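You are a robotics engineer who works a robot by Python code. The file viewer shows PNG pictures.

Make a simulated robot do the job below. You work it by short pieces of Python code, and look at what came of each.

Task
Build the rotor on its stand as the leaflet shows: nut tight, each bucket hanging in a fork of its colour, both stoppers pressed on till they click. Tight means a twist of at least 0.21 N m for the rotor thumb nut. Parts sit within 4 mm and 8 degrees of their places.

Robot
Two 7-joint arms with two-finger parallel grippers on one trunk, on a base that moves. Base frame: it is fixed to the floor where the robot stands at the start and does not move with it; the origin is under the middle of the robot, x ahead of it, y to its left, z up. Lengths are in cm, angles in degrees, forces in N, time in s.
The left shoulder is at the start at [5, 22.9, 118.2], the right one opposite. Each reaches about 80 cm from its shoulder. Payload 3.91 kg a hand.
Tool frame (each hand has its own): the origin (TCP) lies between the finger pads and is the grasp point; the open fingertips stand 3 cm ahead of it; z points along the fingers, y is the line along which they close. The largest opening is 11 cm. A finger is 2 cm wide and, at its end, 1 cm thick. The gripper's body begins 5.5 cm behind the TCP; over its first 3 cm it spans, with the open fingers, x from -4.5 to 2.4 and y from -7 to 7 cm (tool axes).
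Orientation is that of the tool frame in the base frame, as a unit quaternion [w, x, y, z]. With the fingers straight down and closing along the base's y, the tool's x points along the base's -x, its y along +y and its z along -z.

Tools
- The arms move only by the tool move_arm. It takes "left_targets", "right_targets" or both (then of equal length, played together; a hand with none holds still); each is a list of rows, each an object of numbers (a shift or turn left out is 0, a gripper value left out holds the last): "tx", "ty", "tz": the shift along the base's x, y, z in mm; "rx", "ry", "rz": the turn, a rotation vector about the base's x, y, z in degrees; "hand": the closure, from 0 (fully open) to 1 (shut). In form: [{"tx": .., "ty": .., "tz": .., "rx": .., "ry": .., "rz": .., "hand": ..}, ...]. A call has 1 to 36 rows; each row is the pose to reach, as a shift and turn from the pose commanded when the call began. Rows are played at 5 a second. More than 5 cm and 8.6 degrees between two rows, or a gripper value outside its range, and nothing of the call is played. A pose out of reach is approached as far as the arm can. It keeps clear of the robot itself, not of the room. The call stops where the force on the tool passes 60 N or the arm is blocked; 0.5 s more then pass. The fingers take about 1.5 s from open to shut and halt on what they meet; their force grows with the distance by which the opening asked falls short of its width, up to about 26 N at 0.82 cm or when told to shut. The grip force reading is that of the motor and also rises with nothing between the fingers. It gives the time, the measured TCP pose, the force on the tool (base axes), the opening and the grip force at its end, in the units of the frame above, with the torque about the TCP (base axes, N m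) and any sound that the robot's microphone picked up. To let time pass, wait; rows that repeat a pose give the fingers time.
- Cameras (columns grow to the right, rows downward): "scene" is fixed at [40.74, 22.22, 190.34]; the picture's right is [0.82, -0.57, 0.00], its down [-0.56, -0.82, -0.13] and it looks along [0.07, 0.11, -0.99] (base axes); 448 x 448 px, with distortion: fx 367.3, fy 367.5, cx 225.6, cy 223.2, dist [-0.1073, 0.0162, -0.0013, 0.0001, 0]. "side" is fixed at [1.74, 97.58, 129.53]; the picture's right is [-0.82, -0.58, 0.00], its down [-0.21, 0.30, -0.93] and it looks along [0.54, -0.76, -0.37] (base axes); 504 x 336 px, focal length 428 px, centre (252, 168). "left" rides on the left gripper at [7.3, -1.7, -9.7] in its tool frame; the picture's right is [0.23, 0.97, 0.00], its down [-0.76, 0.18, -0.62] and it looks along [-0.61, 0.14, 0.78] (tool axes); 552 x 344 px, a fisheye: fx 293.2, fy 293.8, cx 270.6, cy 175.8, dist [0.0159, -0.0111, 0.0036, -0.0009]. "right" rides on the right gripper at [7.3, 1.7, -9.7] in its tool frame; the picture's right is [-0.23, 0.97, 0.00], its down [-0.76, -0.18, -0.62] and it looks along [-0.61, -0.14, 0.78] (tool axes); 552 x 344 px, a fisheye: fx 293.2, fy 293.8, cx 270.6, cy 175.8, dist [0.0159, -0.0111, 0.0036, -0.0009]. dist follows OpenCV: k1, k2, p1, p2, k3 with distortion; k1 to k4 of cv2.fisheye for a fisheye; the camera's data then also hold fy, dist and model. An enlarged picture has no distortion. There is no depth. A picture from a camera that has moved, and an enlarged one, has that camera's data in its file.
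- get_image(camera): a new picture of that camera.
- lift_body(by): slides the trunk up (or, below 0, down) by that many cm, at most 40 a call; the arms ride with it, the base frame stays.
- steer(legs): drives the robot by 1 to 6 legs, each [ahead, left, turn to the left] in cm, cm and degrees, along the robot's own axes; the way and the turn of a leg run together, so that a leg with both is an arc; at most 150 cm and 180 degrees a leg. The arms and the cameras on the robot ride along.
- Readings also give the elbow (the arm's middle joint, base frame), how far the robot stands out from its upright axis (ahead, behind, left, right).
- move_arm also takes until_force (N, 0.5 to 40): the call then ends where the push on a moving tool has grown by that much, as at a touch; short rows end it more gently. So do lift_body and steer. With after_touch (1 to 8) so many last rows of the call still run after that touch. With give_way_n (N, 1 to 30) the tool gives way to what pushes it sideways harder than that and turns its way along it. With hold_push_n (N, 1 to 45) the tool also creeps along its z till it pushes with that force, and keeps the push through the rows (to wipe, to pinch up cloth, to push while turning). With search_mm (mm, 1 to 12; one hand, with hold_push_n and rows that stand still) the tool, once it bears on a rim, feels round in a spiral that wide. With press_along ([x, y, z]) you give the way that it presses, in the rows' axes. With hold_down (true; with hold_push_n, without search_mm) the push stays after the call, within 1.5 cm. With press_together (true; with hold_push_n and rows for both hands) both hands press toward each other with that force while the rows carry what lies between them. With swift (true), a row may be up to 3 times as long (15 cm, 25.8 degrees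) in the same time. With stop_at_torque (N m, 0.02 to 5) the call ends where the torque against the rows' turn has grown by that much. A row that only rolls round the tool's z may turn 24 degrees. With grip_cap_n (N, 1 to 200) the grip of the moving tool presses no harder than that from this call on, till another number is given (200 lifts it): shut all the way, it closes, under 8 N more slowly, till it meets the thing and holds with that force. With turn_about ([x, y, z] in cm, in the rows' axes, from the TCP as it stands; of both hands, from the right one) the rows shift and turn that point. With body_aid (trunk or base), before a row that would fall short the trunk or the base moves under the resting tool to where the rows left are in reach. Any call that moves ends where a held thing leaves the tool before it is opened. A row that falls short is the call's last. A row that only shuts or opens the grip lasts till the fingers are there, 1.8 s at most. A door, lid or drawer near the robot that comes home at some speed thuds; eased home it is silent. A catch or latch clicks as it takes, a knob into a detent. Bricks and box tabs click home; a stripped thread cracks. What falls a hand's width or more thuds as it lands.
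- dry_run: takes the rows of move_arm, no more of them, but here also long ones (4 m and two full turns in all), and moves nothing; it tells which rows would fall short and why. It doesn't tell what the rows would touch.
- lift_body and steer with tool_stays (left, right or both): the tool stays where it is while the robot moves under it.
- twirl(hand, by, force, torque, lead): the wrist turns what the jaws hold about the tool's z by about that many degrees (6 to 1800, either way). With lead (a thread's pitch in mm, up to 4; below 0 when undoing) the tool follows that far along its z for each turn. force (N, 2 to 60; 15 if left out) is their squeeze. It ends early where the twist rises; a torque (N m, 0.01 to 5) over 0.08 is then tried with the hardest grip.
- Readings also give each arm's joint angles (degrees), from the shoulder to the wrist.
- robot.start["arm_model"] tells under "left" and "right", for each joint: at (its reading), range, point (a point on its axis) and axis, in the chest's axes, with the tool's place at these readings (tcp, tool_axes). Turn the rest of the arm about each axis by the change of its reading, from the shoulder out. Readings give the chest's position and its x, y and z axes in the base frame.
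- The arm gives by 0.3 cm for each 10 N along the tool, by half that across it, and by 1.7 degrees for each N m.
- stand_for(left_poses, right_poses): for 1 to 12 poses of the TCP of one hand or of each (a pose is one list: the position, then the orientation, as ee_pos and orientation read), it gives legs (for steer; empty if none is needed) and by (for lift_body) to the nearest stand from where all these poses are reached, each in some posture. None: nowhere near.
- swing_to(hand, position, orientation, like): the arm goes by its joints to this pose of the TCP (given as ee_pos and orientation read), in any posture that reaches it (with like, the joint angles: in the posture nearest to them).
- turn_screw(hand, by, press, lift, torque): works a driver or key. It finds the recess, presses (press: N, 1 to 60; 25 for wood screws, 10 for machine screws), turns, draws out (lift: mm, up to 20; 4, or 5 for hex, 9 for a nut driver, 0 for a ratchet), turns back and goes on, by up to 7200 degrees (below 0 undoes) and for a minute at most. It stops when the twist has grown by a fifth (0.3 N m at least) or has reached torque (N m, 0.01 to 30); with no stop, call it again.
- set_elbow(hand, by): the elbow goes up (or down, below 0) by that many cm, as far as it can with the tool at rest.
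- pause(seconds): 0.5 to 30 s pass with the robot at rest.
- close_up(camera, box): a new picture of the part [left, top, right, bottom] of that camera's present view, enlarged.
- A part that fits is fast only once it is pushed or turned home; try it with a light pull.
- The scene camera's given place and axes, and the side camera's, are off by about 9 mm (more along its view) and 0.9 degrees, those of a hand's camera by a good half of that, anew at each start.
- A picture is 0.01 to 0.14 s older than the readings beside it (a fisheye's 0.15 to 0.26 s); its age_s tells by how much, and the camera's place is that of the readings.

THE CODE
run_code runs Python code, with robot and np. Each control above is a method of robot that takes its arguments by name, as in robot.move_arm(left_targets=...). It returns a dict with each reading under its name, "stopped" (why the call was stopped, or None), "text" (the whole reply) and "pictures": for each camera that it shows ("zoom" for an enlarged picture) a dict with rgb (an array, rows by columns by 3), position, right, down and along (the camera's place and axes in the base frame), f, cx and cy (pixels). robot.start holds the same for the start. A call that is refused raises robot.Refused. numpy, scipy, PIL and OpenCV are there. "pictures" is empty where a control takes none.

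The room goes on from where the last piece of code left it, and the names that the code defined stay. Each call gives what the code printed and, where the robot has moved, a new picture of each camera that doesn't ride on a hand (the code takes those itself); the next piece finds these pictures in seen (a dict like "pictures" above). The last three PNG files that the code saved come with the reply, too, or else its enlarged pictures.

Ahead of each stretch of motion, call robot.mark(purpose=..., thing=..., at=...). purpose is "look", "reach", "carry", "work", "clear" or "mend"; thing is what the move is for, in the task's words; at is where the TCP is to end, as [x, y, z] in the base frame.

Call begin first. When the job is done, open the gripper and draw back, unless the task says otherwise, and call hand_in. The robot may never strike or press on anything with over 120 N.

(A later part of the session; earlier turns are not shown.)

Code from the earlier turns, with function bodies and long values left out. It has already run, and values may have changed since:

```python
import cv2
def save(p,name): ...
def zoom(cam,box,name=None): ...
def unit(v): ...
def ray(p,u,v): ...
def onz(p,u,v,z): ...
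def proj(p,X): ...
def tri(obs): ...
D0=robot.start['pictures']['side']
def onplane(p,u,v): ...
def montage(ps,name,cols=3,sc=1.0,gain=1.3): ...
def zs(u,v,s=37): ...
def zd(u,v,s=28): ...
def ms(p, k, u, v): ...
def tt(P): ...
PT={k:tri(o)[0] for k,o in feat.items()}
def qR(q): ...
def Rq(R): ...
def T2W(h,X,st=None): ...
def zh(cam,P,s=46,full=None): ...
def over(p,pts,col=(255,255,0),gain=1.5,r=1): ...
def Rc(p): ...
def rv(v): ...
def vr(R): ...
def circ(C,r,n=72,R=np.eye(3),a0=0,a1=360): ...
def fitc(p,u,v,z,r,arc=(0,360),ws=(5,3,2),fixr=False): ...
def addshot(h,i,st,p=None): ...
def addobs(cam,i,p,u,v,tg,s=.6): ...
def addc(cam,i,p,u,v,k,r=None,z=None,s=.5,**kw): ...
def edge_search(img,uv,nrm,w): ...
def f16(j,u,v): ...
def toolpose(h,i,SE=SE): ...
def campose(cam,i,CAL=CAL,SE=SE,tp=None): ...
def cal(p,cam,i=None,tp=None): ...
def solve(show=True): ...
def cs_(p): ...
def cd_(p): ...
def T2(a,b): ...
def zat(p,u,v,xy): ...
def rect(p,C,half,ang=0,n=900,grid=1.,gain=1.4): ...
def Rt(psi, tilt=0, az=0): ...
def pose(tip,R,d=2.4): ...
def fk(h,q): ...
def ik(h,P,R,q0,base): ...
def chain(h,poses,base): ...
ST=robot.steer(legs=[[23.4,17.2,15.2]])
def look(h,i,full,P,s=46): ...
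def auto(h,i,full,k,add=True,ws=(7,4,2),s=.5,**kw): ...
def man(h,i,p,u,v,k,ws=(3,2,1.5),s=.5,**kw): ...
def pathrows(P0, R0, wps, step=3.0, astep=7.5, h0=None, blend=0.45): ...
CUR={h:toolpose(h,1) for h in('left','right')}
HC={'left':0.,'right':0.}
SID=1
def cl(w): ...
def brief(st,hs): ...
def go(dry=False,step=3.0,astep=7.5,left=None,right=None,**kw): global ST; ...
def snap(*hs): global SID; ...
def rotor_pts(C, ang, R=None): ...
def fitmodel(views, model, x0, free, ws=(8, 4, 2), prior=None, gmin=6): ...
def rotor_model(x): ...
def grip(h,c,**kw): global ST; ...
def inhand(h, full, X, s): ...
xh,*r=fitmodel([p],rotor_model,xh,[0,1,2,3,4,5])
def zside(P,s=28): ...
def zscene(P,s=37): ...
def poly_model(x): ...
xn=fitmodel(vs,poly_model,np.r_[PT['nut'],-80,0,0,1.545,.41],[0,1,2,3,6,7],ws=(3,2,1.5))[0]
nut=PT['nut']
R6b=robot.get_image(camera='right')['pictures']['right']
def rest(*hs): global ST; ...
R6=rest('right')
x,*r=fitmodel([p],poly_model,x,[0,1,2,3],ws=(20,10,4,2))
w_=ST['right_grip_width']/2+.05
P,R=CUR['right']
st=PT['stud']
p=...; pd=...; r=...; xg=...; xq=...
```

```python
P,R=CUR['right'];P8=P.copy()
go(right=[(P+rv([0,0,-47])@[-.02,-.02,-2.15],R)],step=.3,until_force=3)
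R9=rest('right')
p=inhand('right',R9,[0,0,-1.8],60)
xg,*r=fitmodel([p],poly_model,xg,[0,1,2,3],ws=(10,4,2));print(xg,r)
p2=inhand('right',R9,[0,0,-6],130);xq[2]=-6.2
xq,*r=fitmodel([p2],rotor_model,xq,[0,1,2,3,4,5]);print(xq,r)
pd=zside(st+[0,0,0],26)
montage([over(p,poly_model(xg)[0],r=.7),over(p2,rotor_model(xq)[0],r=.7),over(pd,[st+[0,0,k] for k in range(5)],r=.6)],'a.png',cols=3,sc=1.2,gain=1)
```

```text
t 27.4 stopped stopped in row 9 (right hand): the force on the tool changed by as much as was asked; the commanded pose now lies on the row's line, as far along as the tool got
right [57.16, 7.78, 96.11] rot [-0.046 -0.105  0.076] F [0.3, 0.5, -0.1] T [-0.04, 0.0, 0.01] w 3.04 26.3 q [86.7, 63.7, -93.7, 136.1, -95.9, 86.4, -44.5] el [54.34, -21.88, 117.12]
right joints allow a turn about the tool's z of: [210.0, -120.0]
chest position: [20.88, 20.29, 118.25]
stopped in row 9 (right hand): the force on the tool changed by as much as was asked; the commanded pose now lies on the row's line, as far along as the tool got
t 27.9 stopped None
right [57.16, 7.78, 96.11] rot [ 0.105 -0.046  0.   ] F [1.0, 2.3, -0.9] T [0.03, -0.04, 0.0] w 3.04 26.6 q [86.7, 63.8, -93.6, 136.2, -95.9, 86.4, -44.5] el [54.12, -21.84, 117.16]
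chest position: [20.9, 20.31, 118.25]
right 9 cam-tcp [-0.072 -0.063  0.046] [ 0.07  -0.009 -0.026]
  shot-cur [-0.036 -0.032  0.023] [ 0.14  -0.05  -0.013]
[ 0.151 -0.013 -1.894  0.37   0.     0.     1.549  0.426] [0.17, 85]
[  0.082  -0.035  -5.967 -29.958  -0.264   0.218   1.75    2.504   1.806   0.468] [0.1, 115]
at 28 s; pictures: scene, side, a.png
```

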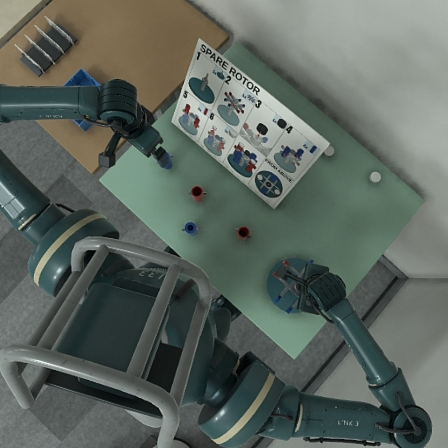

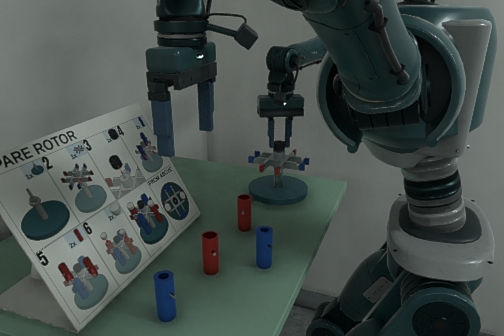

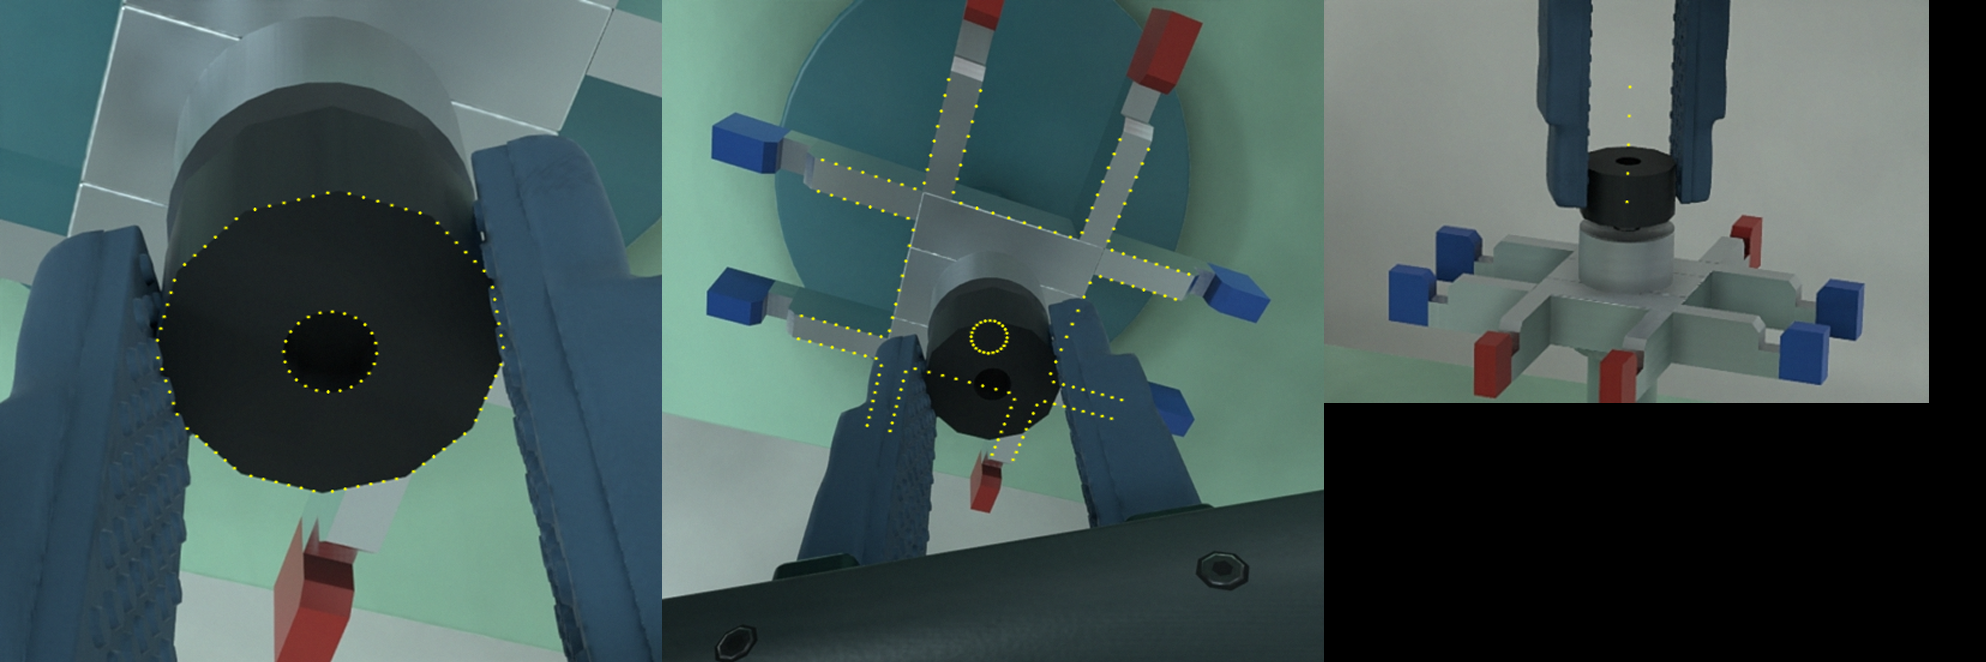

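```python
P,R=CUR['right']
robot.mark(purpose='work',thing='rotor thumb nut',at=[float(st[0]),float(st[1]),95.7])
off=rv([0,0,-47])@[.14,0,0]
ST=robot.move_arm(right_targets=[{'rz':-a} for a in (10,30,50,70,90,110,130,150,170,180)],turn_about=[float(a) for a in off],hold_push_n=4)
CUR['right']=(np.array(ST['right_ee_pos']),rv([0,0,-180])@R);brief(ST,['right'])
def nutlook(psi):
    global xg,xq,RR
    RR=snap('right')
    p=inhand('right',RR,[0,0,-1.8],60)
    xg,*r=min((fitmodel([p],poly_model,np.r_[xg[:3],a,xg[4:]],[0,1,2,3],ws=(20,10,4,2)) for a in(-10,0,10)),key=lambda a:a[1]);print(xg,r)
    p2=inhand('right',RR,[0,0,-6],130);xq[:6]=[0,0,90.15-ST['right_ee_pos'][2],-77-psi,0,0]
    xq,*r=fitmodel([p2],rotor_model,xq,[0,1,2,3,4,5]);print(xq,r,'gap',xg[2]-xq[2]-3.6)
    pd=zside(st+[0,0,0],26)
    montage([over(p,poly_model(xg)[0],r=.7),over(p2,rotor_model(xq)[0],r=.7),over(pd,[st+[0,0,k] for k in range(5)],r=.6)],'a.png',cols=3,sc=1.2,gain=1)
nutlook(-227)
```

```text
t 30.3 stopped None
right [57.25, 7.72, 96.0] rot [-0.151 -0.06   0.151] F [1.4, 2.7, 3.1] T [-0.01, 0.06, 0.03] w 3.04 26.1 q [76.7, 63.9, -82.8, 135.8, -97.4, 90.9, 134.2] el [53.95, -22.43, 114.85]
right joints allow a turn about the tool's z of: [30.0, -300.0]
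chest position: [20.88, 20.32, 118.26]
right 10 cam-tcp [-0.125  0.064 -0.063] [ 0.03   0.186 -0.043]
  shot-cur [-0.063  0.032 -0.032] [-0.135  0.033  0.129]
[ 0.15  -0.015 -1.892  0.262  0.     0.     1.549  0.426] [0.15, 90]
[  0.376  -0.135  -6.77  145.853  -5.878  -6.246   1.75    2.504   1.806   0.468] [0.47, 56] gap 1.2784848646422335
at 30 s; pictures: scene, side, a.png
```

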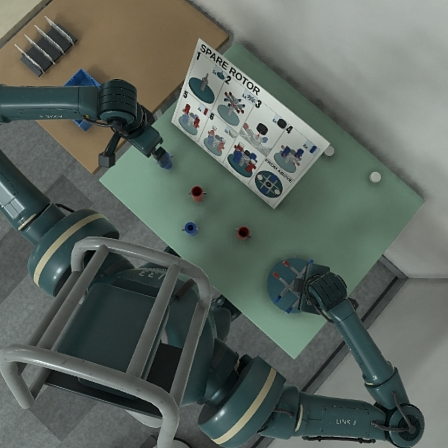

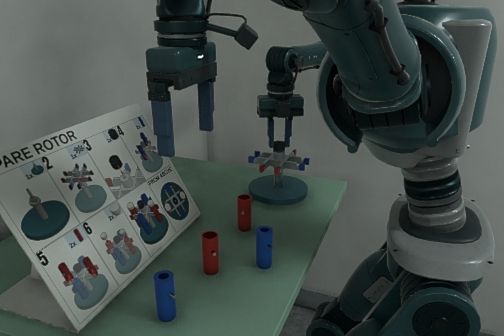

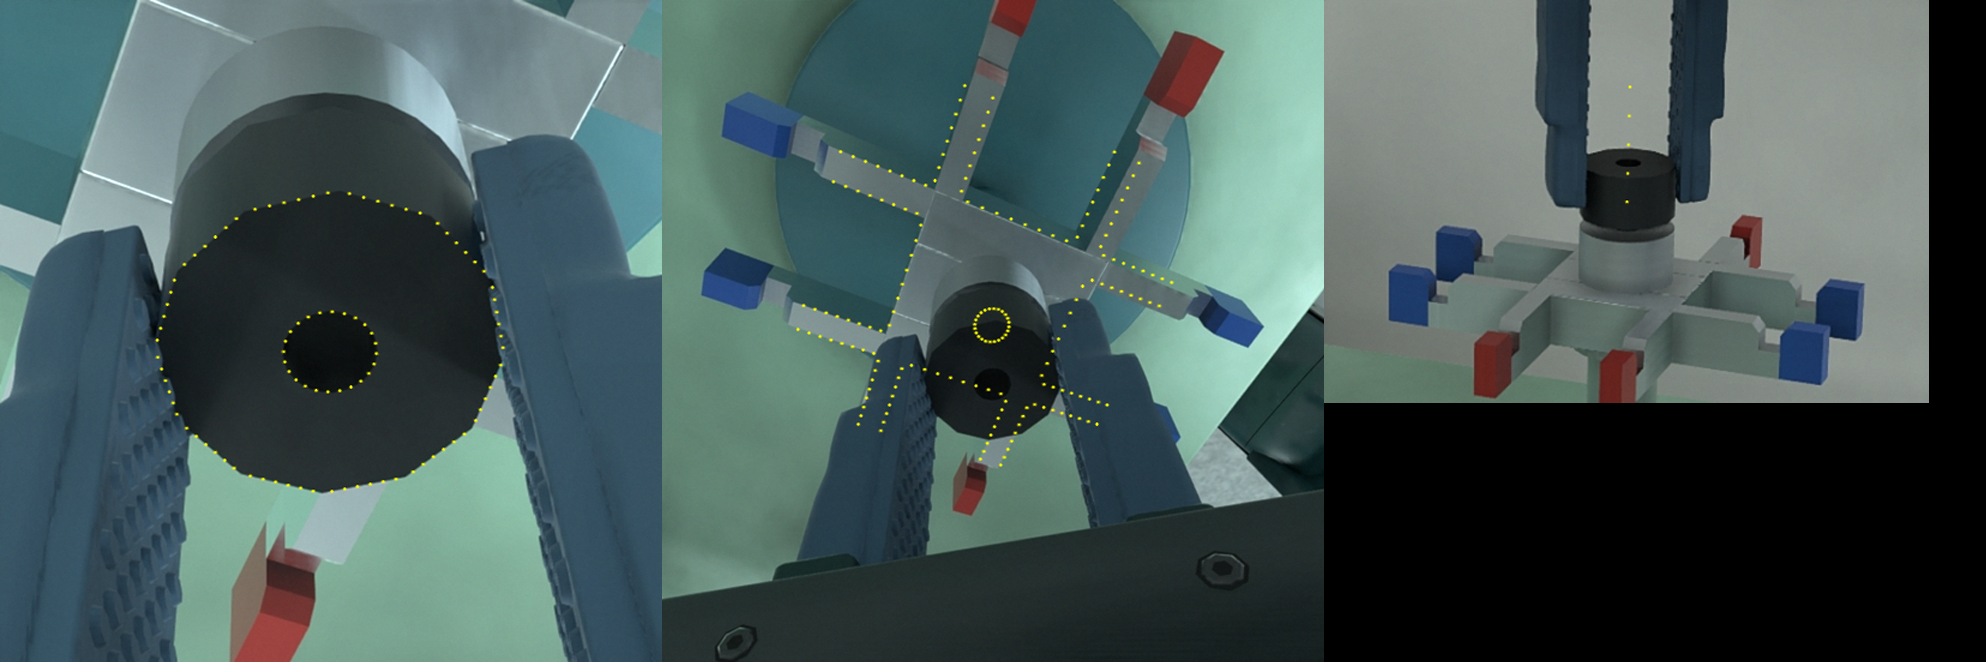

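```python
P,R=CUR['right'];d=rv([0,0,-227])@[1.2,0,0]+[0,0,.7]
sh=dict(tx=float(d[0]),ty=float(d[1]),tz=float(d[2]))
ST=robot.move_arm(right_targets=[{'hand':cl(4.1)},dict(sh,rz=6)]+[dict(sh,rz=a) for a in(28,50,72,94,116,138,150)]);HC['right']=cl(4.1)
CUR['right']=(P+d/10,rv([0,0,150])@R);brief(ST,['right'])
ST=robot.twirl(hand='right',by=1800,force=15,torque=.32,lead=1.25);print(ST['text'])
CUR['right']=(np.array(ST['right_ee_pos']),qR(ST['right_orientation']))
def yaw(R): return float(np.degrees(np.arctan2(-R[1,0],-R[0,0])))
print(yaw(CUR['right'][1]));nutlook(yaw(CUR['right'][1]))
```

```text
t 32.8 stopped None
right [57.09, 7.67, 95.96] rot [0.163 0.158 0.41 ] F [0.0, 0.2, 0.4] T [-0.04, 0.01, -0.03] w 4.1 0.1 q [79.2, 64.0, -85.6, 135.8, -97.0, 89.6, -15.8] el [53.9, -22.3, 115.57]
right joints allow a turn about the tool's z of: [180.0, -150.0]
chest position: [20.88, 20.29, 118.27]
time_s: 88.2
left_ee_pos: [42.83, 55.59, 113.09]
left_orientation: [-0.001, -0.138, 0.99, 0.0]
left_force: [0.4, 0.3, -0.5]
left_mean force: [-0.02, -0.33, 0.04]
left_torque: [0.03, -0.01, 0.02]
left_grip_width: 10.99
left_finger_force: 0.0
left_joint angles: [-11.7, 118.6, 32.1, 129.4, -57.0, 85.6, -131.0]
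left_elbow: [16.96, 70.51, 133.27]
right_ee_pos: [57.32, 7.7, 95.48]
right_orientation: [-0.004, 0.248, 0.969, -0.001]
right_force: [0.6, 0.6, 0.3]
right_mean force: [-0.04, 0.05, -0.21]
right_torque: [0.04, 0.02, -0.03]
right_grip_width: 4.72
right_finger_force: 0.1
right_joint angles: [53.3, 59.8, -58.3, 135.5, -102.7, 101.7, -66.0]
right_elbow: [52.81, -21.49, 109.0]
trunk travel left (down, up): [-40.2, 10.1]
robot x, y, heading: [20.9, 20.29, 15.7]
stands out: [37.1, 29.5, 56.9, 55.4]
chest position: [20.88, 20.29, 118.27]
chest axes: [[0.9617, 0.2739, 0.0], [-0.2739, 0.9617, 0.0], [0.0, 0.0, 1.0]]
fingers rolled: 1267.0
strokes: 10
stopped: the twist at the wrist rose to the torque asked for
-28.712384506532377
right 11 cam-tcp [-0.147 -0.061 -0.045] [ 0.098 -0.101 -0.112]
  shot-cur [-0.073 -0.031 -0.022] [ 0.049 -0.051 -0.056]
[ 0.033 -0.019 -1.726  0.72   0.     0.     1.549  0.426] [0.17, 96]
[ -0.002  -0.011  -5.314 -48.124   0.053  -0.21    1.75    2.504   1.806   0.468] [0.09, 126] gap -0.011954668864131879
at 88 s; pictures: scene, side, a.png
```

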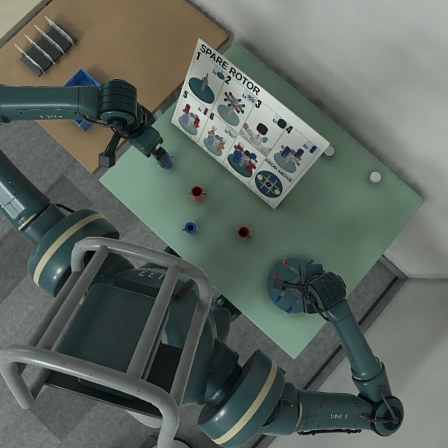

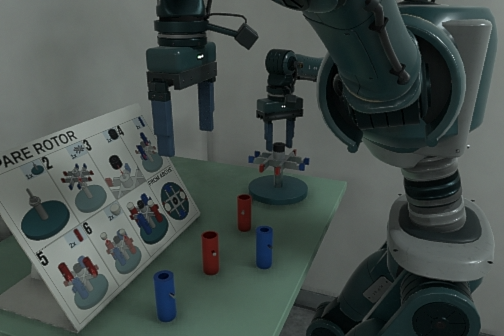

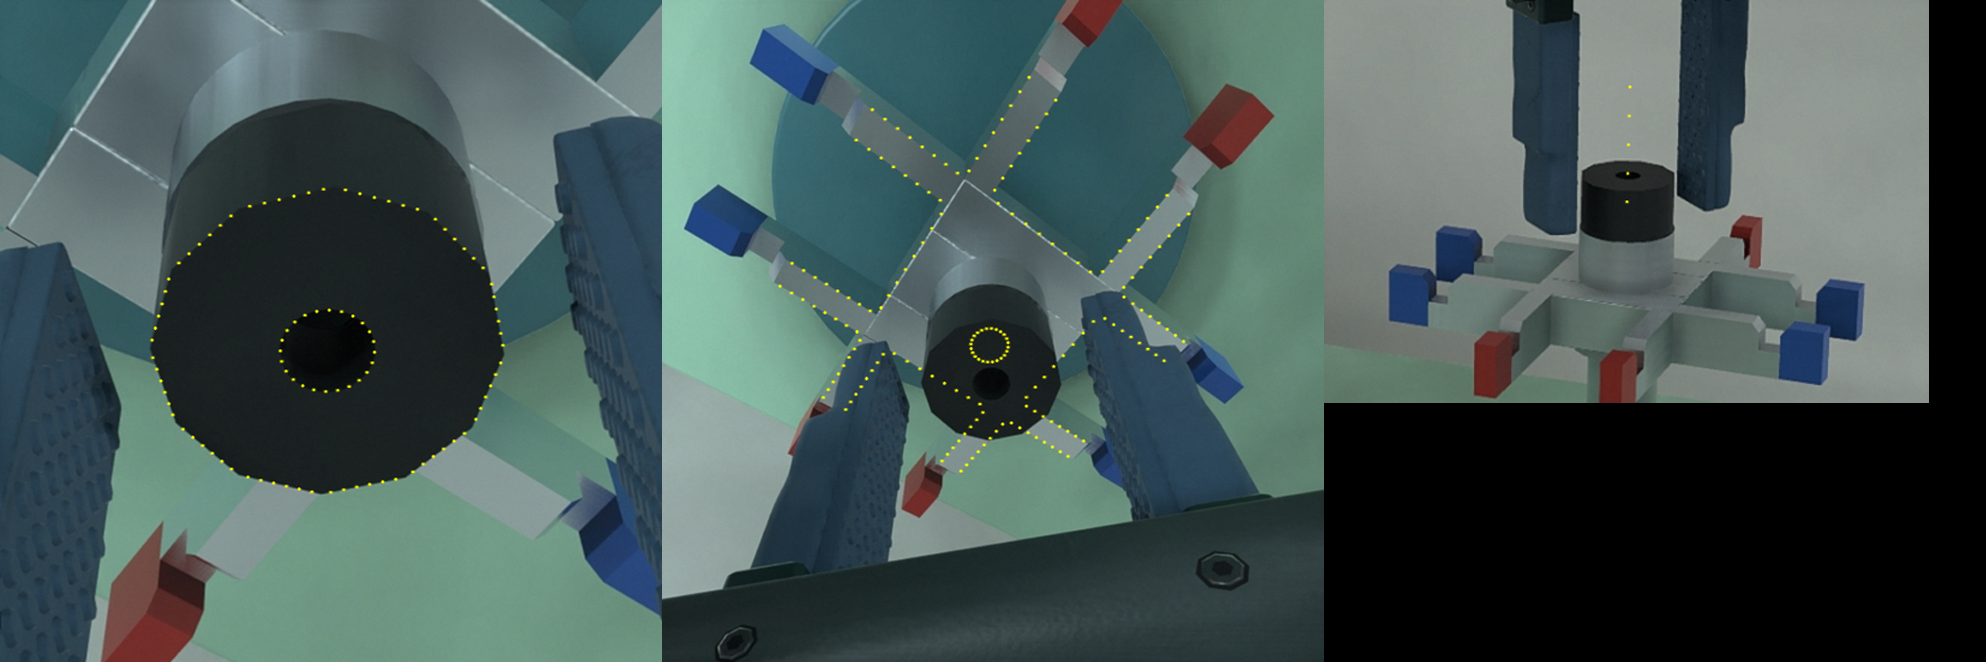

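```python
HC['right']=cl(4.72)
b=np.r_[ST['chest position'],15.9]
RC=np.array([57.12,7.72,90.17]);RA=-76.85
FK={n:RC+rv([0,0,RA+a])@[5.8,0,0] for n,a in dict(redR=0,blueF=90,redL=180,blueN=270).items()};print(FK)
def tryik(h,nm,tip,R,seeds=None):
    ps_=pose(tip,R,2.2);best=[]
    for j7 in(-120,0,120):
        q0=np.array([70,40,90,100,95,75,j7]) if h=='left' else np.array([70,40,-90,100,-95,75,j7])
        if h=='left': q0[4]=-95
        q,e,el,wr=ik(h,ps_[:3],R,q0,b);best.append((round(e,2),list(q.round()),list(tt(el).round())))
    e,q,el=min(best);print(h,nm,e,np.array(q),np.array(el))
for t in(0,15,25):
    tryik('left',f'pick b2 t{t}',PT['blue2']-[0,0,1],Rt(172.2,t,-7.8))
    for f in('blueN','blueF'):
        for z in(1,10): tryik('left',f'{f} t{t} z{z}',FK[f]+[0,0,z],Rt(103,t,-77))
tryik('left','pick r2',PT['red2']-[0,0,1],Rt(57.8));tryik('left','redL',FK['redL']+[0,0,1],Rt(103));tryik('left','redL',FK['redL']+[0,0,10],Rt(103))
tryik('right','pick b1',PT['blue1']-[0,0,1],Rt(-115.6));tryik('right','pick r1',PT['red1']-[0,0,1],Rt(-150.7));tryik('right','pick r2',PT['red2']-[0,0,1],Rt(-122.2))
tryik('right','blueF',FK['blueF']+[0,0,1],Rt(-166.8));tryik('right','blueN',FK['blueN']+[0,0,7],Rt(-166.8));tryik('right','redR',FK['redR']+[0,0,1],Rt(-76.8))
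def dry(h,wps):
    P0,R0_=CUR[h];rows=[dict(zip(['tx','ty','tz','rx','ry','rz'],map(float,np.r_[(np.array(w[0])-P0)*10,vr(w[1]@R0_.T)]))) for w in wps]
    print(h,robot.dry_run(**{h+'_targets':rows})['text'])
b1=PT['blue1'];r2=PT['red2']
dry('right',[(CUR['right'][0]+[0,0,4],Rt(-40)),(b1+[0,0,9],Rt(-115.6)),(b1+[0,0,1.5],Rt(-115.6)),(r2+[0,0,9],Rt(-122)),(r2+[0,0,1.5],Rt(-122))])
for t in(0,15,25):
    R=Rt(103,t,-77);dry('left',[([50,40,105],Rt(80)),(FK['blueN']+[0,0,10]-2.2*R[:,2],R),(FK['blueN']+[0,0,1]-2.2*R[:,2],R)])
R=Rt(103);dry('left',[([50,40,105],Rt(80)),(FK['redL']+[0,0,12],R),(FK['redL']+[0,0,3],R)])
```

```text
{'redR': array([58.44 ,  2.072, 90.17 ]), 'blueF': array([62.768,  9.04 , 90.17 ]), 'redL': array([55.8  , 13.368, 90.17 ]), 'blueN': array([51.472,  6.4  , 90.17 ])}
left pick b2 t0 0.0 [  11.   44.  -11.  123. -129.  115.    9.] [34. 59. 97.]
left blueN t0 z1 0.85 [  74.  -23.  -90.   82. -106.   92.   12.] [ 56.  25. 111.]
left blueN t0 z10 0.94 [ 98. -23. -90.  83. -82.  85.  13.] [ 57.  25. 122.]
left blueF t0 z1 1.06 [  79.  -23.  -90.   62. -101.   87.   -8.] [ 57.  25. 113.]
left blueF t0 z10 1.02 [ 95. -23. -90.  62. -85.  88.  -7.] [ 57.  25. 121.]
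left pick b2 t15 0.0 [  -5.   42.    3.  131. -132.  101.    3.] [28. 59. 95.]
left blueN t15 z1 0.0 [  35.  -23.  -66.   93. -148.  110.   -9.] [47. 25. 96.]
left blueN t15 z10 0.0 [  60.  -23.  -67.   94. -123.  109.    8.] [ 54.  25. 105.]
left blueF t15 z1 0.0 [  50.  -23.  -58.   72. -141.  100.  -21.] [ 52.  25. 101.]
left blueF t15 z10 0.0 [  65.  -23.  -58.   73. -126.  104.  -13.] [ 55.  25. 107.]
left pick b2 t25 0.0 [ -14.   33.   13.  134. -136.   94.   -7.] [24. 55. 93.]
left blueN t25 z1 0.0 [  26.  -20.  -61.  100. -155.  105.  -16.] [43. 26. 93.]
left blueN t25 z10 0.0 [  44.  -23.  -60.  102. -138.  111.   -1.] [50. 25. 99.]
left blueF t25 z1 0.0 [  38.  -23.  -48.   80. -149.   99.  -29.] [48. 25. 97.]
left blueF t25 z10 0.0 [  52.  -23.  -49.   82. -136.  104.  -19.] [ 53.  25. 102.]
left pick r2 0.0 [  30.   36.  -43.  127. -128.  115.  -76.] [43. 56. 97.]
left redL 0.0 [  52.  -18.  -68.   85. -134.  115.   -7.] [ 53.  27. 101.]
left redL 0.0 [  71.  -18.  -68.   86. -113.  115.    2.] [ 57.  27. 109.]
right pick b1 0.0 [  49.   -7.  -81.  104. -128.  111.   52.] [54. -1. 99.]
right pick r1 0.0 [  50.   15.  -70.  113. -124.  109.   71.] [ 55. -13.  99.]
right pick r2 0.0 [  62.  -14.  -81.   79. -120.   99.   47.] [ 57.   3. 105.]
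right blueF 0.0 [  76.   59.  -86.  123. -100.   87.   67.] [ 49. -33. 114.]
right blueN 1.36 [ 89.  66. -88. 144. -87.  92.  80.] [ 46. -35. 118.]
right redR 0.0 [  73.   76.  -85.  135. -101.   85.  -28.] [ 41. -37. 116.]
right every row is in reach
left left hand would fall short: row 2, 3 (row 2: joint 1, 2 at its end (1 is at the shoulder); short by 31.3 cm and 22.0 degrees; no clear posture reaches the last pose from here; it does with the base -7.1 cm ahead and -7.1 to the left; it does with the tool turned by [-8.0, -13.0, 0.0] degrees about the base axes; with body_aid the robot looks for a place from which the rows are in reach)
left left hand would fall short: row 2, 3 (row 2: joint 1, 2 at its end (1 is at the shoulder); short by 30.3 cm and 25.0 degrees; the last pose is in reach with the trunk moved by -30.0 cm; with body_aid the robot looks for a place from which the rows are in reach)
left left hand would fall short: row 2, 3 (row 2: joint 1, 2 at its end (1 is at the shoulder); short by 29.5 cm and 31.0 degrees; the last pose is in reach with the trunk moved by 10.0 cm; with body_aid the robot looks for a place from which the rows are in reach)
left left hand would fall short: row 2, 3 (row 2: joint 1, 2 at its end (1 is at the shoulder); short by 25.1 cm and 21.0 degrees; the last pose is in reach with the trunk moved by -20.0 cm; with body_aid the robot looks for a place from which the rows are in reach)
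at 88 s; pictures: scene, side
```

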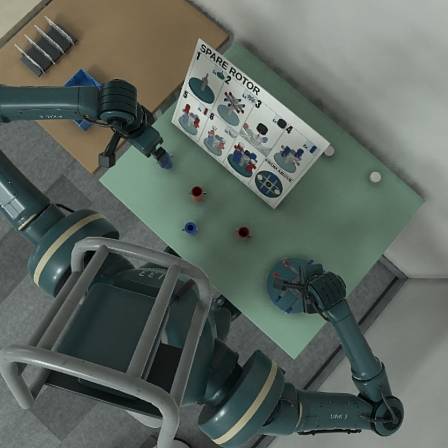

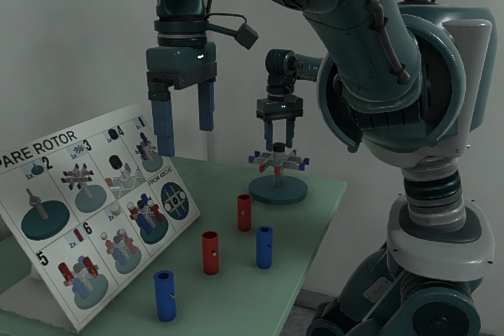

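```python
CUR['left']=(np.array(ST['left_ee_pos']),qR(ST['left_orientation']))
BX=rv([0,0,15.9])
wl=[(CUR['left'][0]+BX@[2,16,0],CUR['left'][1])]
P,R=CUR['right'];wr=[(P+[0,0,5.5],R),(P+BX@[0,8,6],Rt(-55),cl(5))]
go(dry=True,left=wl,right=wr)
b2=np.r_[b[:3]+BX@[0,12.5,0],15.9];bo=b;b=b2
print(ik('left',wl[0][0]+BX@[0,12.5,0],wl[0][1],np.array(ST['left_joint angles']),b))
for k,a in dict(blue2=-97.8,blue1=-115.6,red1=-150.7,red2=-122.2).items(): tryik('right',k,PT[k]-[0,0,.6],Rt(a))
for k,a in dict(blueN=-166.8,blueF=-166.8,redR=-76.8,redL=-76.8).items(): tryik('right',k,FK[k]+[0,0,7],Rt(a))
for t in(30,40):
  for k,az in dict(st1=40,st2=10).items(): tryik('right',k+str(t),PT[k]-[0,0,.5],Rt(az-180,t,az))
  for k in('redR','redL'):
    for az in(60,80,103): tryik('right',f'{k} {t} {az}',FK[k]+[0,0,4],Rt(az-180,t,az))
```

```text
7 rows every row is in reach
(array([  16.093,  108.696,   -2.746,  111.823,  -67.976,   95.971, -160.173]), np.float64(0.002145295979292672), array([  7.16 ,  83.751, 128.29 ]), array([ 36.982,  83.556, 132.09 ]))
right blue2 0.0 [  68.  -17.  -86.   72. -113.   93.   21.] [ 57.  17. 108.]
right blue1 0.0 [  50.   16.  -79.  127. -123.  111.   52.] [54. -1. 99.]
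right red1 0.0 [  55.   42.  -73.  126. -115.   99.   65.] [ 52. -14. 105.]
right red2 0.0 [  58.    8.  -78.  105. -119.  104.   48.] [ 57.   3. 102.]
right blueN 0.0 [ 79.  98. -80. 142. -89.  89.  47.] [ 30. -26. 119.]
right blueF 0.0 [ 82.  78. -81. 119. -91.  92.  43.] [ 40. -25. 117.]
right redR 0.0 [ 79.  95. -80. 126. -89.  89. -57.] [ 31. -26. 119.]
right redL 0.0 [ 82.  77. -81. 134. -90.  92. -30.] [ 40. -25. 117.]
right st130 0.0 [  67.   18.  -78.   40. -106.   47.   -3.] [ 59.  -2. 107.]
right st230 0.26 [ 72.  13. -86.   8. -93.  42.   1.] [ 60.   1. 109.]
right redR 30 60 0.0 [ 74. 113. -91. 126. -74.  49. -41.] [ 22. -25. 121.]
right redR 30 80 0.0 [ 74. 108. -89. 118. -64.  59. -65.] [ 24. -26. 120.]
right redR 30 103 0.0 [ 75. 101. -88. 110. -61.  73. -86.] [ 28. -26. 119.]
right redL 30 60 0.0 [ 72. 102. -89. 142. -98.  47.  -4.] [ 27. -26. 120.]
right redL 30 80 0.0 [ 74.  99. -88. 134. -81.  52. -36.] [ 29. -26. 119.]
right redL 30 103 0.0 [ 74.  93. -86. 126. -70.  63. -62.] [ 32. -26. 118.]
right st140 0.0 [  58.   23.  -64.   51. -120.   41.   -1.] [ 56.  -5. 103.]
right st240 0.0 [  68.   27.  -87.   36. -114.   33.   28.] [ 58.  -7. 108.]
right redR 40 60 0.0 [ 73. 116. -95. 123. -59.  40. -59.] [ 20. -25. 122.]
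right redR 40 80 0.0 [ 75. 109. -94. 114. -51.  56. -79.] [ 23. -26. 120.]
right redR 40 103 0.0 [ 74. 100. -91. 104. -49.  73. -96.] [ 28. -26. 119.]
right redL 40 60 0.0 [ 74. 108. -97. 141. -94.  33. -16.] [ 24. -26. 120.]
right redL 40 80 0.0 [ 71. 103. -92. 132. -68.  42. -52.] [ 27. -26. 120.]
right redL 40 103 0.0 [ 72.  95. -89. 121. -57.  59. -76.] [ 31. -26. 118.]
at 88 s; pictures: scene, side
```

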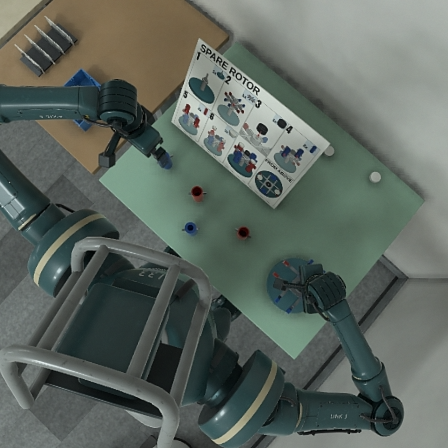

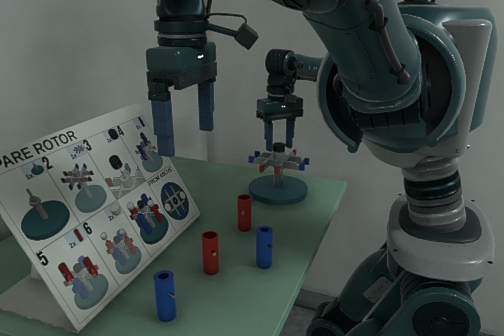

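```python
wl=[(CUR['left'][0]+BX@[12,13,3],rv([0,0,25])@CUR['left'][1])]
print(ik('left',wl[0][0]+BX@[0,12.5,0],wl[0][1],np.array(ST['left_joint angles']),b))
robot.mark(purpose='clear',thing='rotor thumb nut',at=[float(a) for a in wr[-1][0]])
go(left=wl,right=wr)
el=np.array(ST['left_elbow'])+BX@[0,12.5,0];print('elbow to side camera',np.linalg.norm(el-D0['position']))
if np.linalg.norm(el-D0['position'])>18:
    robot.mark(purpose='reach',thing='blue bucket',at=[float(a) for a in PT['blue2']+[0,0,1.65]])
    ST=robot.steer(legs=[[0.5,12.5,0]]);print(ST['text'])
    for h in CUR: CUR[h]=(np.array(ST[h+'_ee_pos']),qR(ST[h+'_orientation']))
    k=PT['blue2'];w=[(k+[1,-5,11],Rt(-95)),(k+[0,0,8],Rt(-97.8)),(k+[0,0,5],Rt(-97.8))]
    go(dry=True,right=w+[(k+[0,0,1.6],Rt(-97.8))])
```

```text
(array([ -22.887,  123.795,   28.029,   92.294,  -59.091,   89.858, -137.907]), np.float64(0.0008580159133577563), array([ 17.383,  82.342, 134.192]), array([ 47.415,  83.425, 135.09 ]))
t 90.3 stopped None
left [50.74, 71.45, 116.22] rot [0.13  0.051 0.093] F [-0.2, -0.3, 0.7] T [0.02, 0.0, 0.01] w 10.99 0.1 q [-22.7, 124.0, 27.7, 92.0, -59.1, 89.9, -138.1] el [20.95, 70.11, 134.01]
right [55.03, 15.42, 101.37] rot [-0.358  0.057 -0.026] F [-0.9, 0.1, -0.4] T [-0.03, -0.02, 0.01] w 5.02 0.1 q [81.0, 44.7, -75.6, 132.9, -89.1, 100.5, -21.6] el [59.97, -13.72, 115.22]
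left joints allow a turn about the tool's z of: [30.0, -320.0]
right joints allow a turn about the tool's z of: [190.0, -150.0]
chest position: [21.0, 20.26, 118.3]
elbow to side camera 22.536651057555964
time_s: 92.3
left_ee_pos: [47.88, 83.64, 116.05]
left_orientation: [0.0, -0.35, 0.937, 0.0]
left_force: [0.2, -0.2, -0.3]
left_torque: [-0.02, -0.01, -0.01]
left_grip_width: 10.99
left_finger_force: 0.1
left_joint angles: [-22.5, 123.7, 27.6, 92.2, -59.2, 89.8, -138.2]
left_elbow: [17.95, 82.1, 134.25]
right_ee_pos: [52.17, 27.31, 101.5]
right_orientation: [0.001, 0.46, 0.888, -0.002]
right_force: [-0.1, 0.5, 0.4]
right_torque: [0.02, 0.0, 0.02]
right_grip_width: 5.02
right_finger_force: 0.2
right_joint angles: [80.9, 44.7, -75.5, 132.9, -89.2, 100.5, -21.7]
right_elbow: [57.07, -1.62, 115.09]
trunk travel left (down, up): [-40.2, 10.1]
robot x, y, heading: [17.79, 32.04, 15.8]
stands out: [47.5, 29.5, 55.1, 49.8]
chest position: [18.03, 32.21, 118.24]
chest axes: [[0.9614, 0.2753, 0.0], [-0.2753, 0.9614, -0.0003], [-0.0001, 0.0002, 1.0]]
15 rows every row is in reach
at 92 s; pictures: scene, side
```

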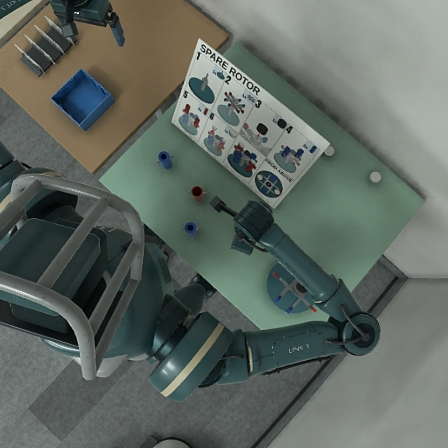

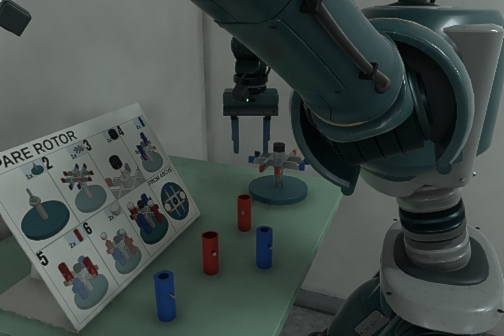

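```python
k=PT['blue2']
go(right=[(k+[.5,-2,10],Rt(-97.8)),(k+[0,0,6],Rt(-97.8)),(k+[0,0,1.55],Rt(-97.8))])
grip('right',1.)
def bucket_model(x,cam=np.array([-7.3,2.2,9.7])): # top centre, pin yaw, rx, ry, bore r, outer r, pin depth, pin r
    R=rv([x[4],x[5],0])@rv([0,0,x[3]]);c=R.T@(cam-x[:3])
    o=list(circ([0,0,0],x[6],36))+list(circ([0,0,0],x[7],36));t=list(circ([0,0,0],1,36,a0=90,a1=450))*2
    a=np.arctan2(c[1],c[0]);da=np.arccos(x[7]/np.hypot(*c[:2]))
    for s in(-1,1):
        for z in np.linspace(-7,-1,14): o.append([x[7]*np.cos(a+s*da),x[7]*np.sin(a+s*da),z]);t.append([0,0,1])
    n=unit(np.cross(c-[0,0,-x[8]],[0,1,0]))
    for s in(-1,1):
        for y in(1.8,2,2.2,2.4):
            for e in(-1,1): o.append(np.array([0,s*y,-x[8]])+e*n*x[9]);t.append([0,1,0])
    return x[:3]+np.array(o)@R.T,np.array(t)@R.T
def bucketlook(full,x0,ws=(20,10,4,2)):
    p=inhand('right',full,[0,0,-3.5],75);m=lambda x:bucket_model(x,p['position'])
    x,*r=fitmodel([p],m,x0,[0,1,2],ws=ws);x,*r=fitmodel([p],m,x,[0,1,2,3,4,5],ws=(4,2,1.5),gmin=4);print('bucket',x,r)
    return x,over(p,m(x)[0],r=.7),p
RR=snap('right')
xb,im,p=bucketlook(RR,[0,0,-1.65,0,0,0,.865,1.6,2.6,.28])
montage([im,p],'a.png',cols=2,sc=1.6,gain=1)
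```

```text
t 95.8 stopped None
right [46.26, 59.18, 89.45] rot [-0.097 -0.237  0.258] F [-0.1, 0.6, 0.2] T [-0.01, 0.0, 0.03] w 5.02 0.1 q [73.9, -17.6, -92.5, 72.1, -105.5, 87.7, 24.0] el [52.9, 29.96, 110.11]
right joints allow a turn about the tool's z of: [150.0, -190.0]
chest position: [18.02, 32.22, 118.24]
t 96.5 stopped None
right [46.3, 59.19, 89.46] rot [-0.097 -0.237  0.096] F [-0.1, 0.6, 0.2] T [-0.02, 0.0, -0.04] w 3.17 25.1 q [73.9, -17.6, -92.5, 72.0, -105.5, 87.7, 24.0] el [52.9, 29.96, 110.11]
right joints allow a turn about the tool's z of: [150.0, -190.0]
chest position: [18.03, 32.22, 118.24]
right 12 cam-tcp [-0.224  0.047 -0.053] [-0.115  0.041 -0.191]
  shot-cur [-0.183 -0.001 -0.014] [-0.155 -0.216  0.001]
bucket [ 0.116 -0.026 -1.447  0.49   0.457  0.32   0.865  1.6    2.6    0.28 ] [0.23, 100]
at 97 s; pictures: scene, side, a.png
```

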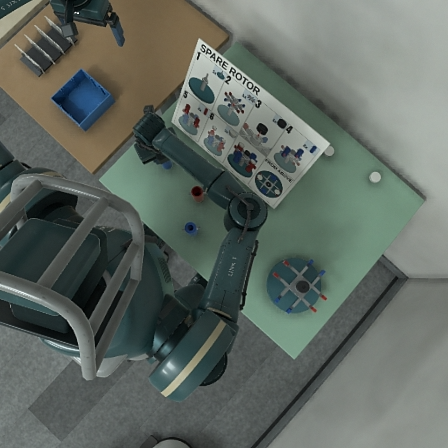

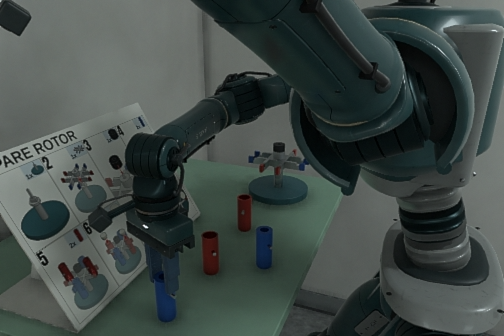

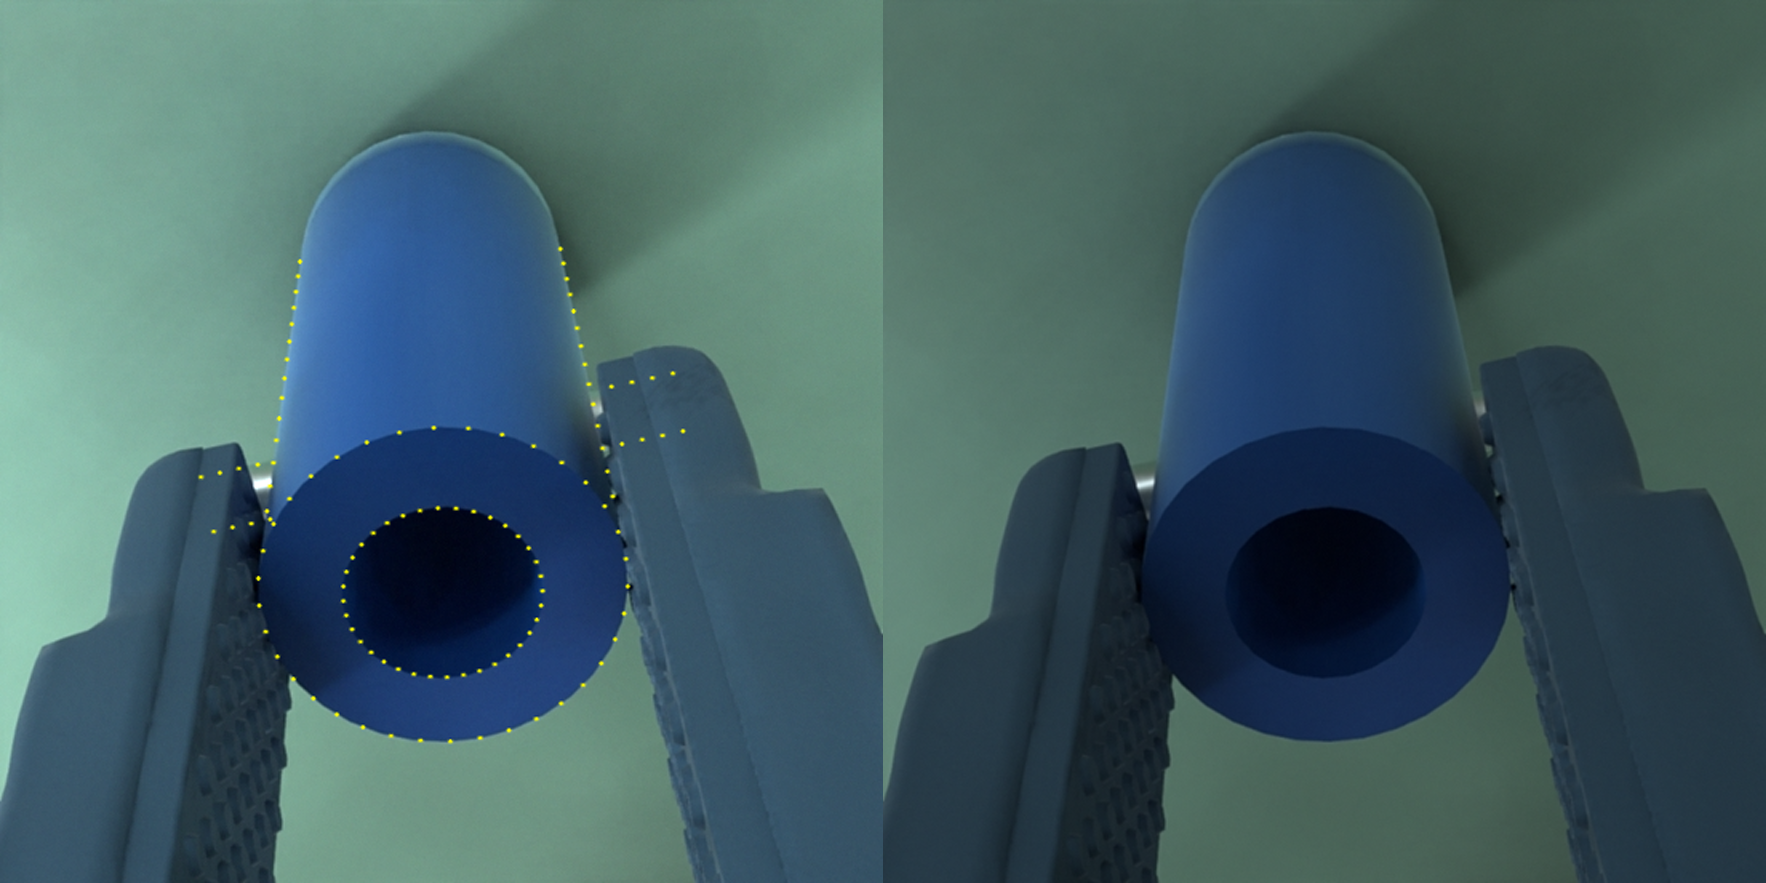

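```python
psn=zscene(RC);pd=zside(RC,26)
xw=xh.copy();xw[:6]=[*RC,RA,0,0];xw[8:]=[3.6,.426]
xw,*r=fitmodel([psn,pd],rotor_model,xw,[0,1,2,3],ws=(3,2,1.5));print(xw,r)
RC=xw[:3].copy();RA=xw[3]
def rectp(p,C,U,V,hu,hv,ppc=150,gain=1.7):
    gu=np.arange(-hu,hu,1/ppc);gv=np.arange(-hv,hv,1/ppc);A,B=np.meshgrid(gu,-gv)
    uv=proj(p,(C+A[...,None]*U+B[...,None]*V).reshape(-1,3)).reshape(*A.shape,2).astype(np.float32)
    im=np.clip(cv2.remap(p['rgb'],uv[...,0],uv[...,1],cv2.INTER_CUBIC)*gain,0,255).astype(np.uint8)
    for a in np.arange(-hu,hu,.5):
        for b_ in np.arange(-hv,hv,.5): cv2.circle(im,(int((a+hu)*ppc),int((b_+hv)*ppc)),3 if a==0 or b_==0 else 1,(255,255,0),-1)
    return im
Rr=rv([0,0,RA+90]);pz=zside(RC+Rr@[5.8,2.5,0],16)
montage([rectp(pz,RC+Rr@[5.8,2.5,0],Rr[:,0],Rr[:,2],2,2),rectp(psn,RC+Rr@[-5.8,0,0],-Rr[:,0],-Rr[:,1],3,3,100),rectp(psn,RC+Rr@[5.8,0,0],Rr[:,0],Rr[:,1],3,3,100)],'a.png',gain=1)
```

```text
[ 57.081   7.746  90.194 -76.901   0.      0.      1.75    2.504   3.6     0.426] [0.13, 333]
at 97 s; pictures: a.png
```

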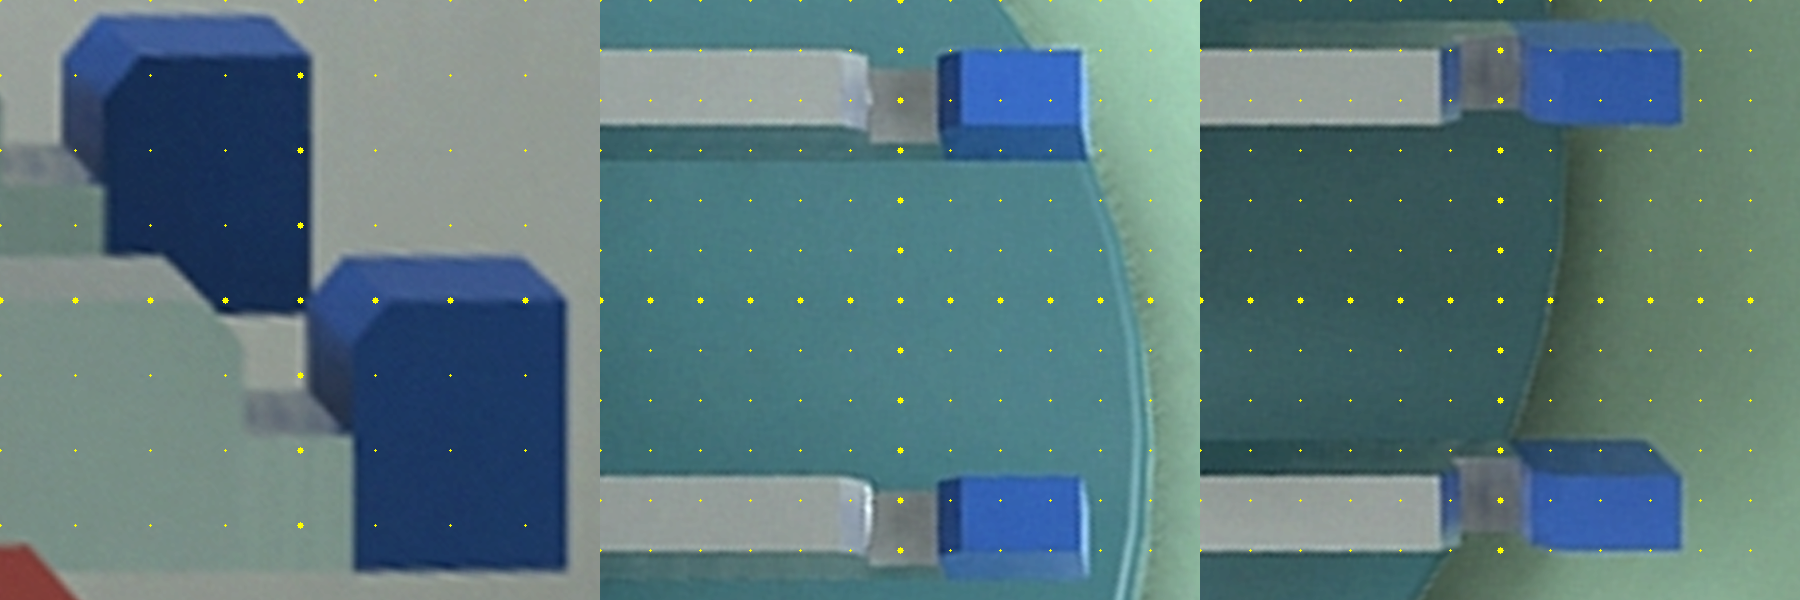

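```python
FA=dict(redR=0,blueF=90,redL=180,blueN=270);FK={n:RC+rv([0,0,RA+a])@[5.8,0,0] for n,a in FA.items()}
def reachable(w):
    t=robot.dry_run(right_targets=pathrows(*CUR['right'],w,3.5,7.5))['text'];print(t);return t.startswith('every row')
def forklook(f,psi,xb):
    global xq,RR
    RR=rest('right')
    xb,im,p=bucketlook(RR,xb,(8,4,2))
    P,R=toolpose('right',SID);c=Rt(0)@R.T@(RC-P)
    p2=inhand('right',RR,.7*c+[0,0,.3*c[2]],125);xq=xw.copy();xq[:6]=[*c,RA-psi,0,0]
    xq,*r=fitmodel([p2],rotor_model,xq,[0,1,3],ws=(8,4));xq,*r=fitmodel([p2],rotor_model,xq,[0,1,2,3,4,5],ws=(3,2));print('rotor',xq[:6],r,'expected',c)
    Rq_=rv([xq[4],xq[5],0])@rv([0,0,xq[3]]);seat=xq[:3]+Rq_@rv([0,0,FA[f]])@[5.8,0,-.6]
    Rb=rv([xb[4],xb[5],0]);pin=xb[:3]+Rb@[0,0,-2.6];bot=xb[:3]+Rb@[0,0,-8]
    W=rv([0,0,RA])@Rq_.T
    print('seat-pin',W@(seat-pin),'seat-bottom',W@(seat-bot),'by readings',FK[f]-[0,0,.6]-(P+R@Rt(0).T@pin),'yaw err',(xq[3]-xb[3]+45)%90-45)
    pd=zside(FK[f]+[0,0,3],34);o=np.vstack([bucket_model(np.r_[FK[f]+[0,0,(P+R@Rt(0).T@xb[:3])[2]-FK[f][2]],psi,0,0,xb[6:]],pd['position'])[0][72:]])
    montage([im,over(p2,rotor_model(xq)[0],r=.7),over(pd,o,r=.5,gain=2)],'a.png',cols=3,sc=1.2,gain=1)
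    return xb,W@(seat-pin)
def carry(f,psi,xb,thing,mid=[]):
    P,R=CUR['right'];t=FK[f]-rv([0,0,psi])@[xb[0],xb[1],0]+[0,0,8-xb[2]]
    w=[(P+[0,0,13],R)]+mid+[(t+[0,0,5],Rt(psi)),(t+[0,0,1.3],Rt(psi))]
    robot.mark(purpose='carry',thing=thing,at=[float(a) for a in t-[0,0,6]])
    if reachable(w+[(t-[0,0,6],Rt(psi))]):
        go(right=w,step=3.5);return forklook(f,psi,xb)
xb,dd=carry('blueN',RA-90,xb,'blue bucket')
```

```text
every row is in reach
t 100.4 stopped None
right [50.15, 18.63, 104.13] rot [-0.228 -0.026 15.613] F [0.3, 0.0, -1.0] T [-0.03, 0.03, 0.0] w 3.17 25.8 q [86.6, 66.0, -73.1, 143.9, -79.6, 99.4, 65.7] el [50.41, -10.88, 117.88]
right hand out of reach, approached as far as the arm can: row 17 (row 17: joint 4 at its end (1 is at the shoulder); short by 2.2 cm and 3.0 degrees)
right joints allow a turn about the tool's z of: [100.0, -240.0]
chest position: [18.05, 32.25, 118.21]
t 100.9 stopped None
right [50.11, 18.69, 103.93] rot [-0.228 -0.026 15.613] F [-0.3, 0.5, -0.5] T [-0.01, -0.01, 0.01] w 3.17 25.5 q [86.5, 66.1, -73.2, 143.9, -79.7, 99.3, 65.7] el [50.57, -10.97, 117.89]
chest position: [18.03, 32.22, 118.21]
right 13 cam-tcp [ 0.012 -0.069  0.078] [0.001 0.059 0.042]
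  shot-cur [-1.435 12.223  3.029] [-0.224  0.003 15.633]
bucket [ 0.127 -0.025 -1.467 -0.346  0.389  0.071  0.865  1.6    2.6    0.28 ] [0.19, 98]
rotor [ -0.882  12.858 -13.879  86.379   0.103  -0.419] [0.21, 64] expected [ -0.883  12.865 -13.821]
seat-pin [ -0.92  -13.308 -10.427] seat-bottom [ -0.972 -13.295  -5.027] by readings [  1.426 -12.155 -10.309] yaw err -3.274645941629643
at 101 s; pictures: scene, side, a.png
```

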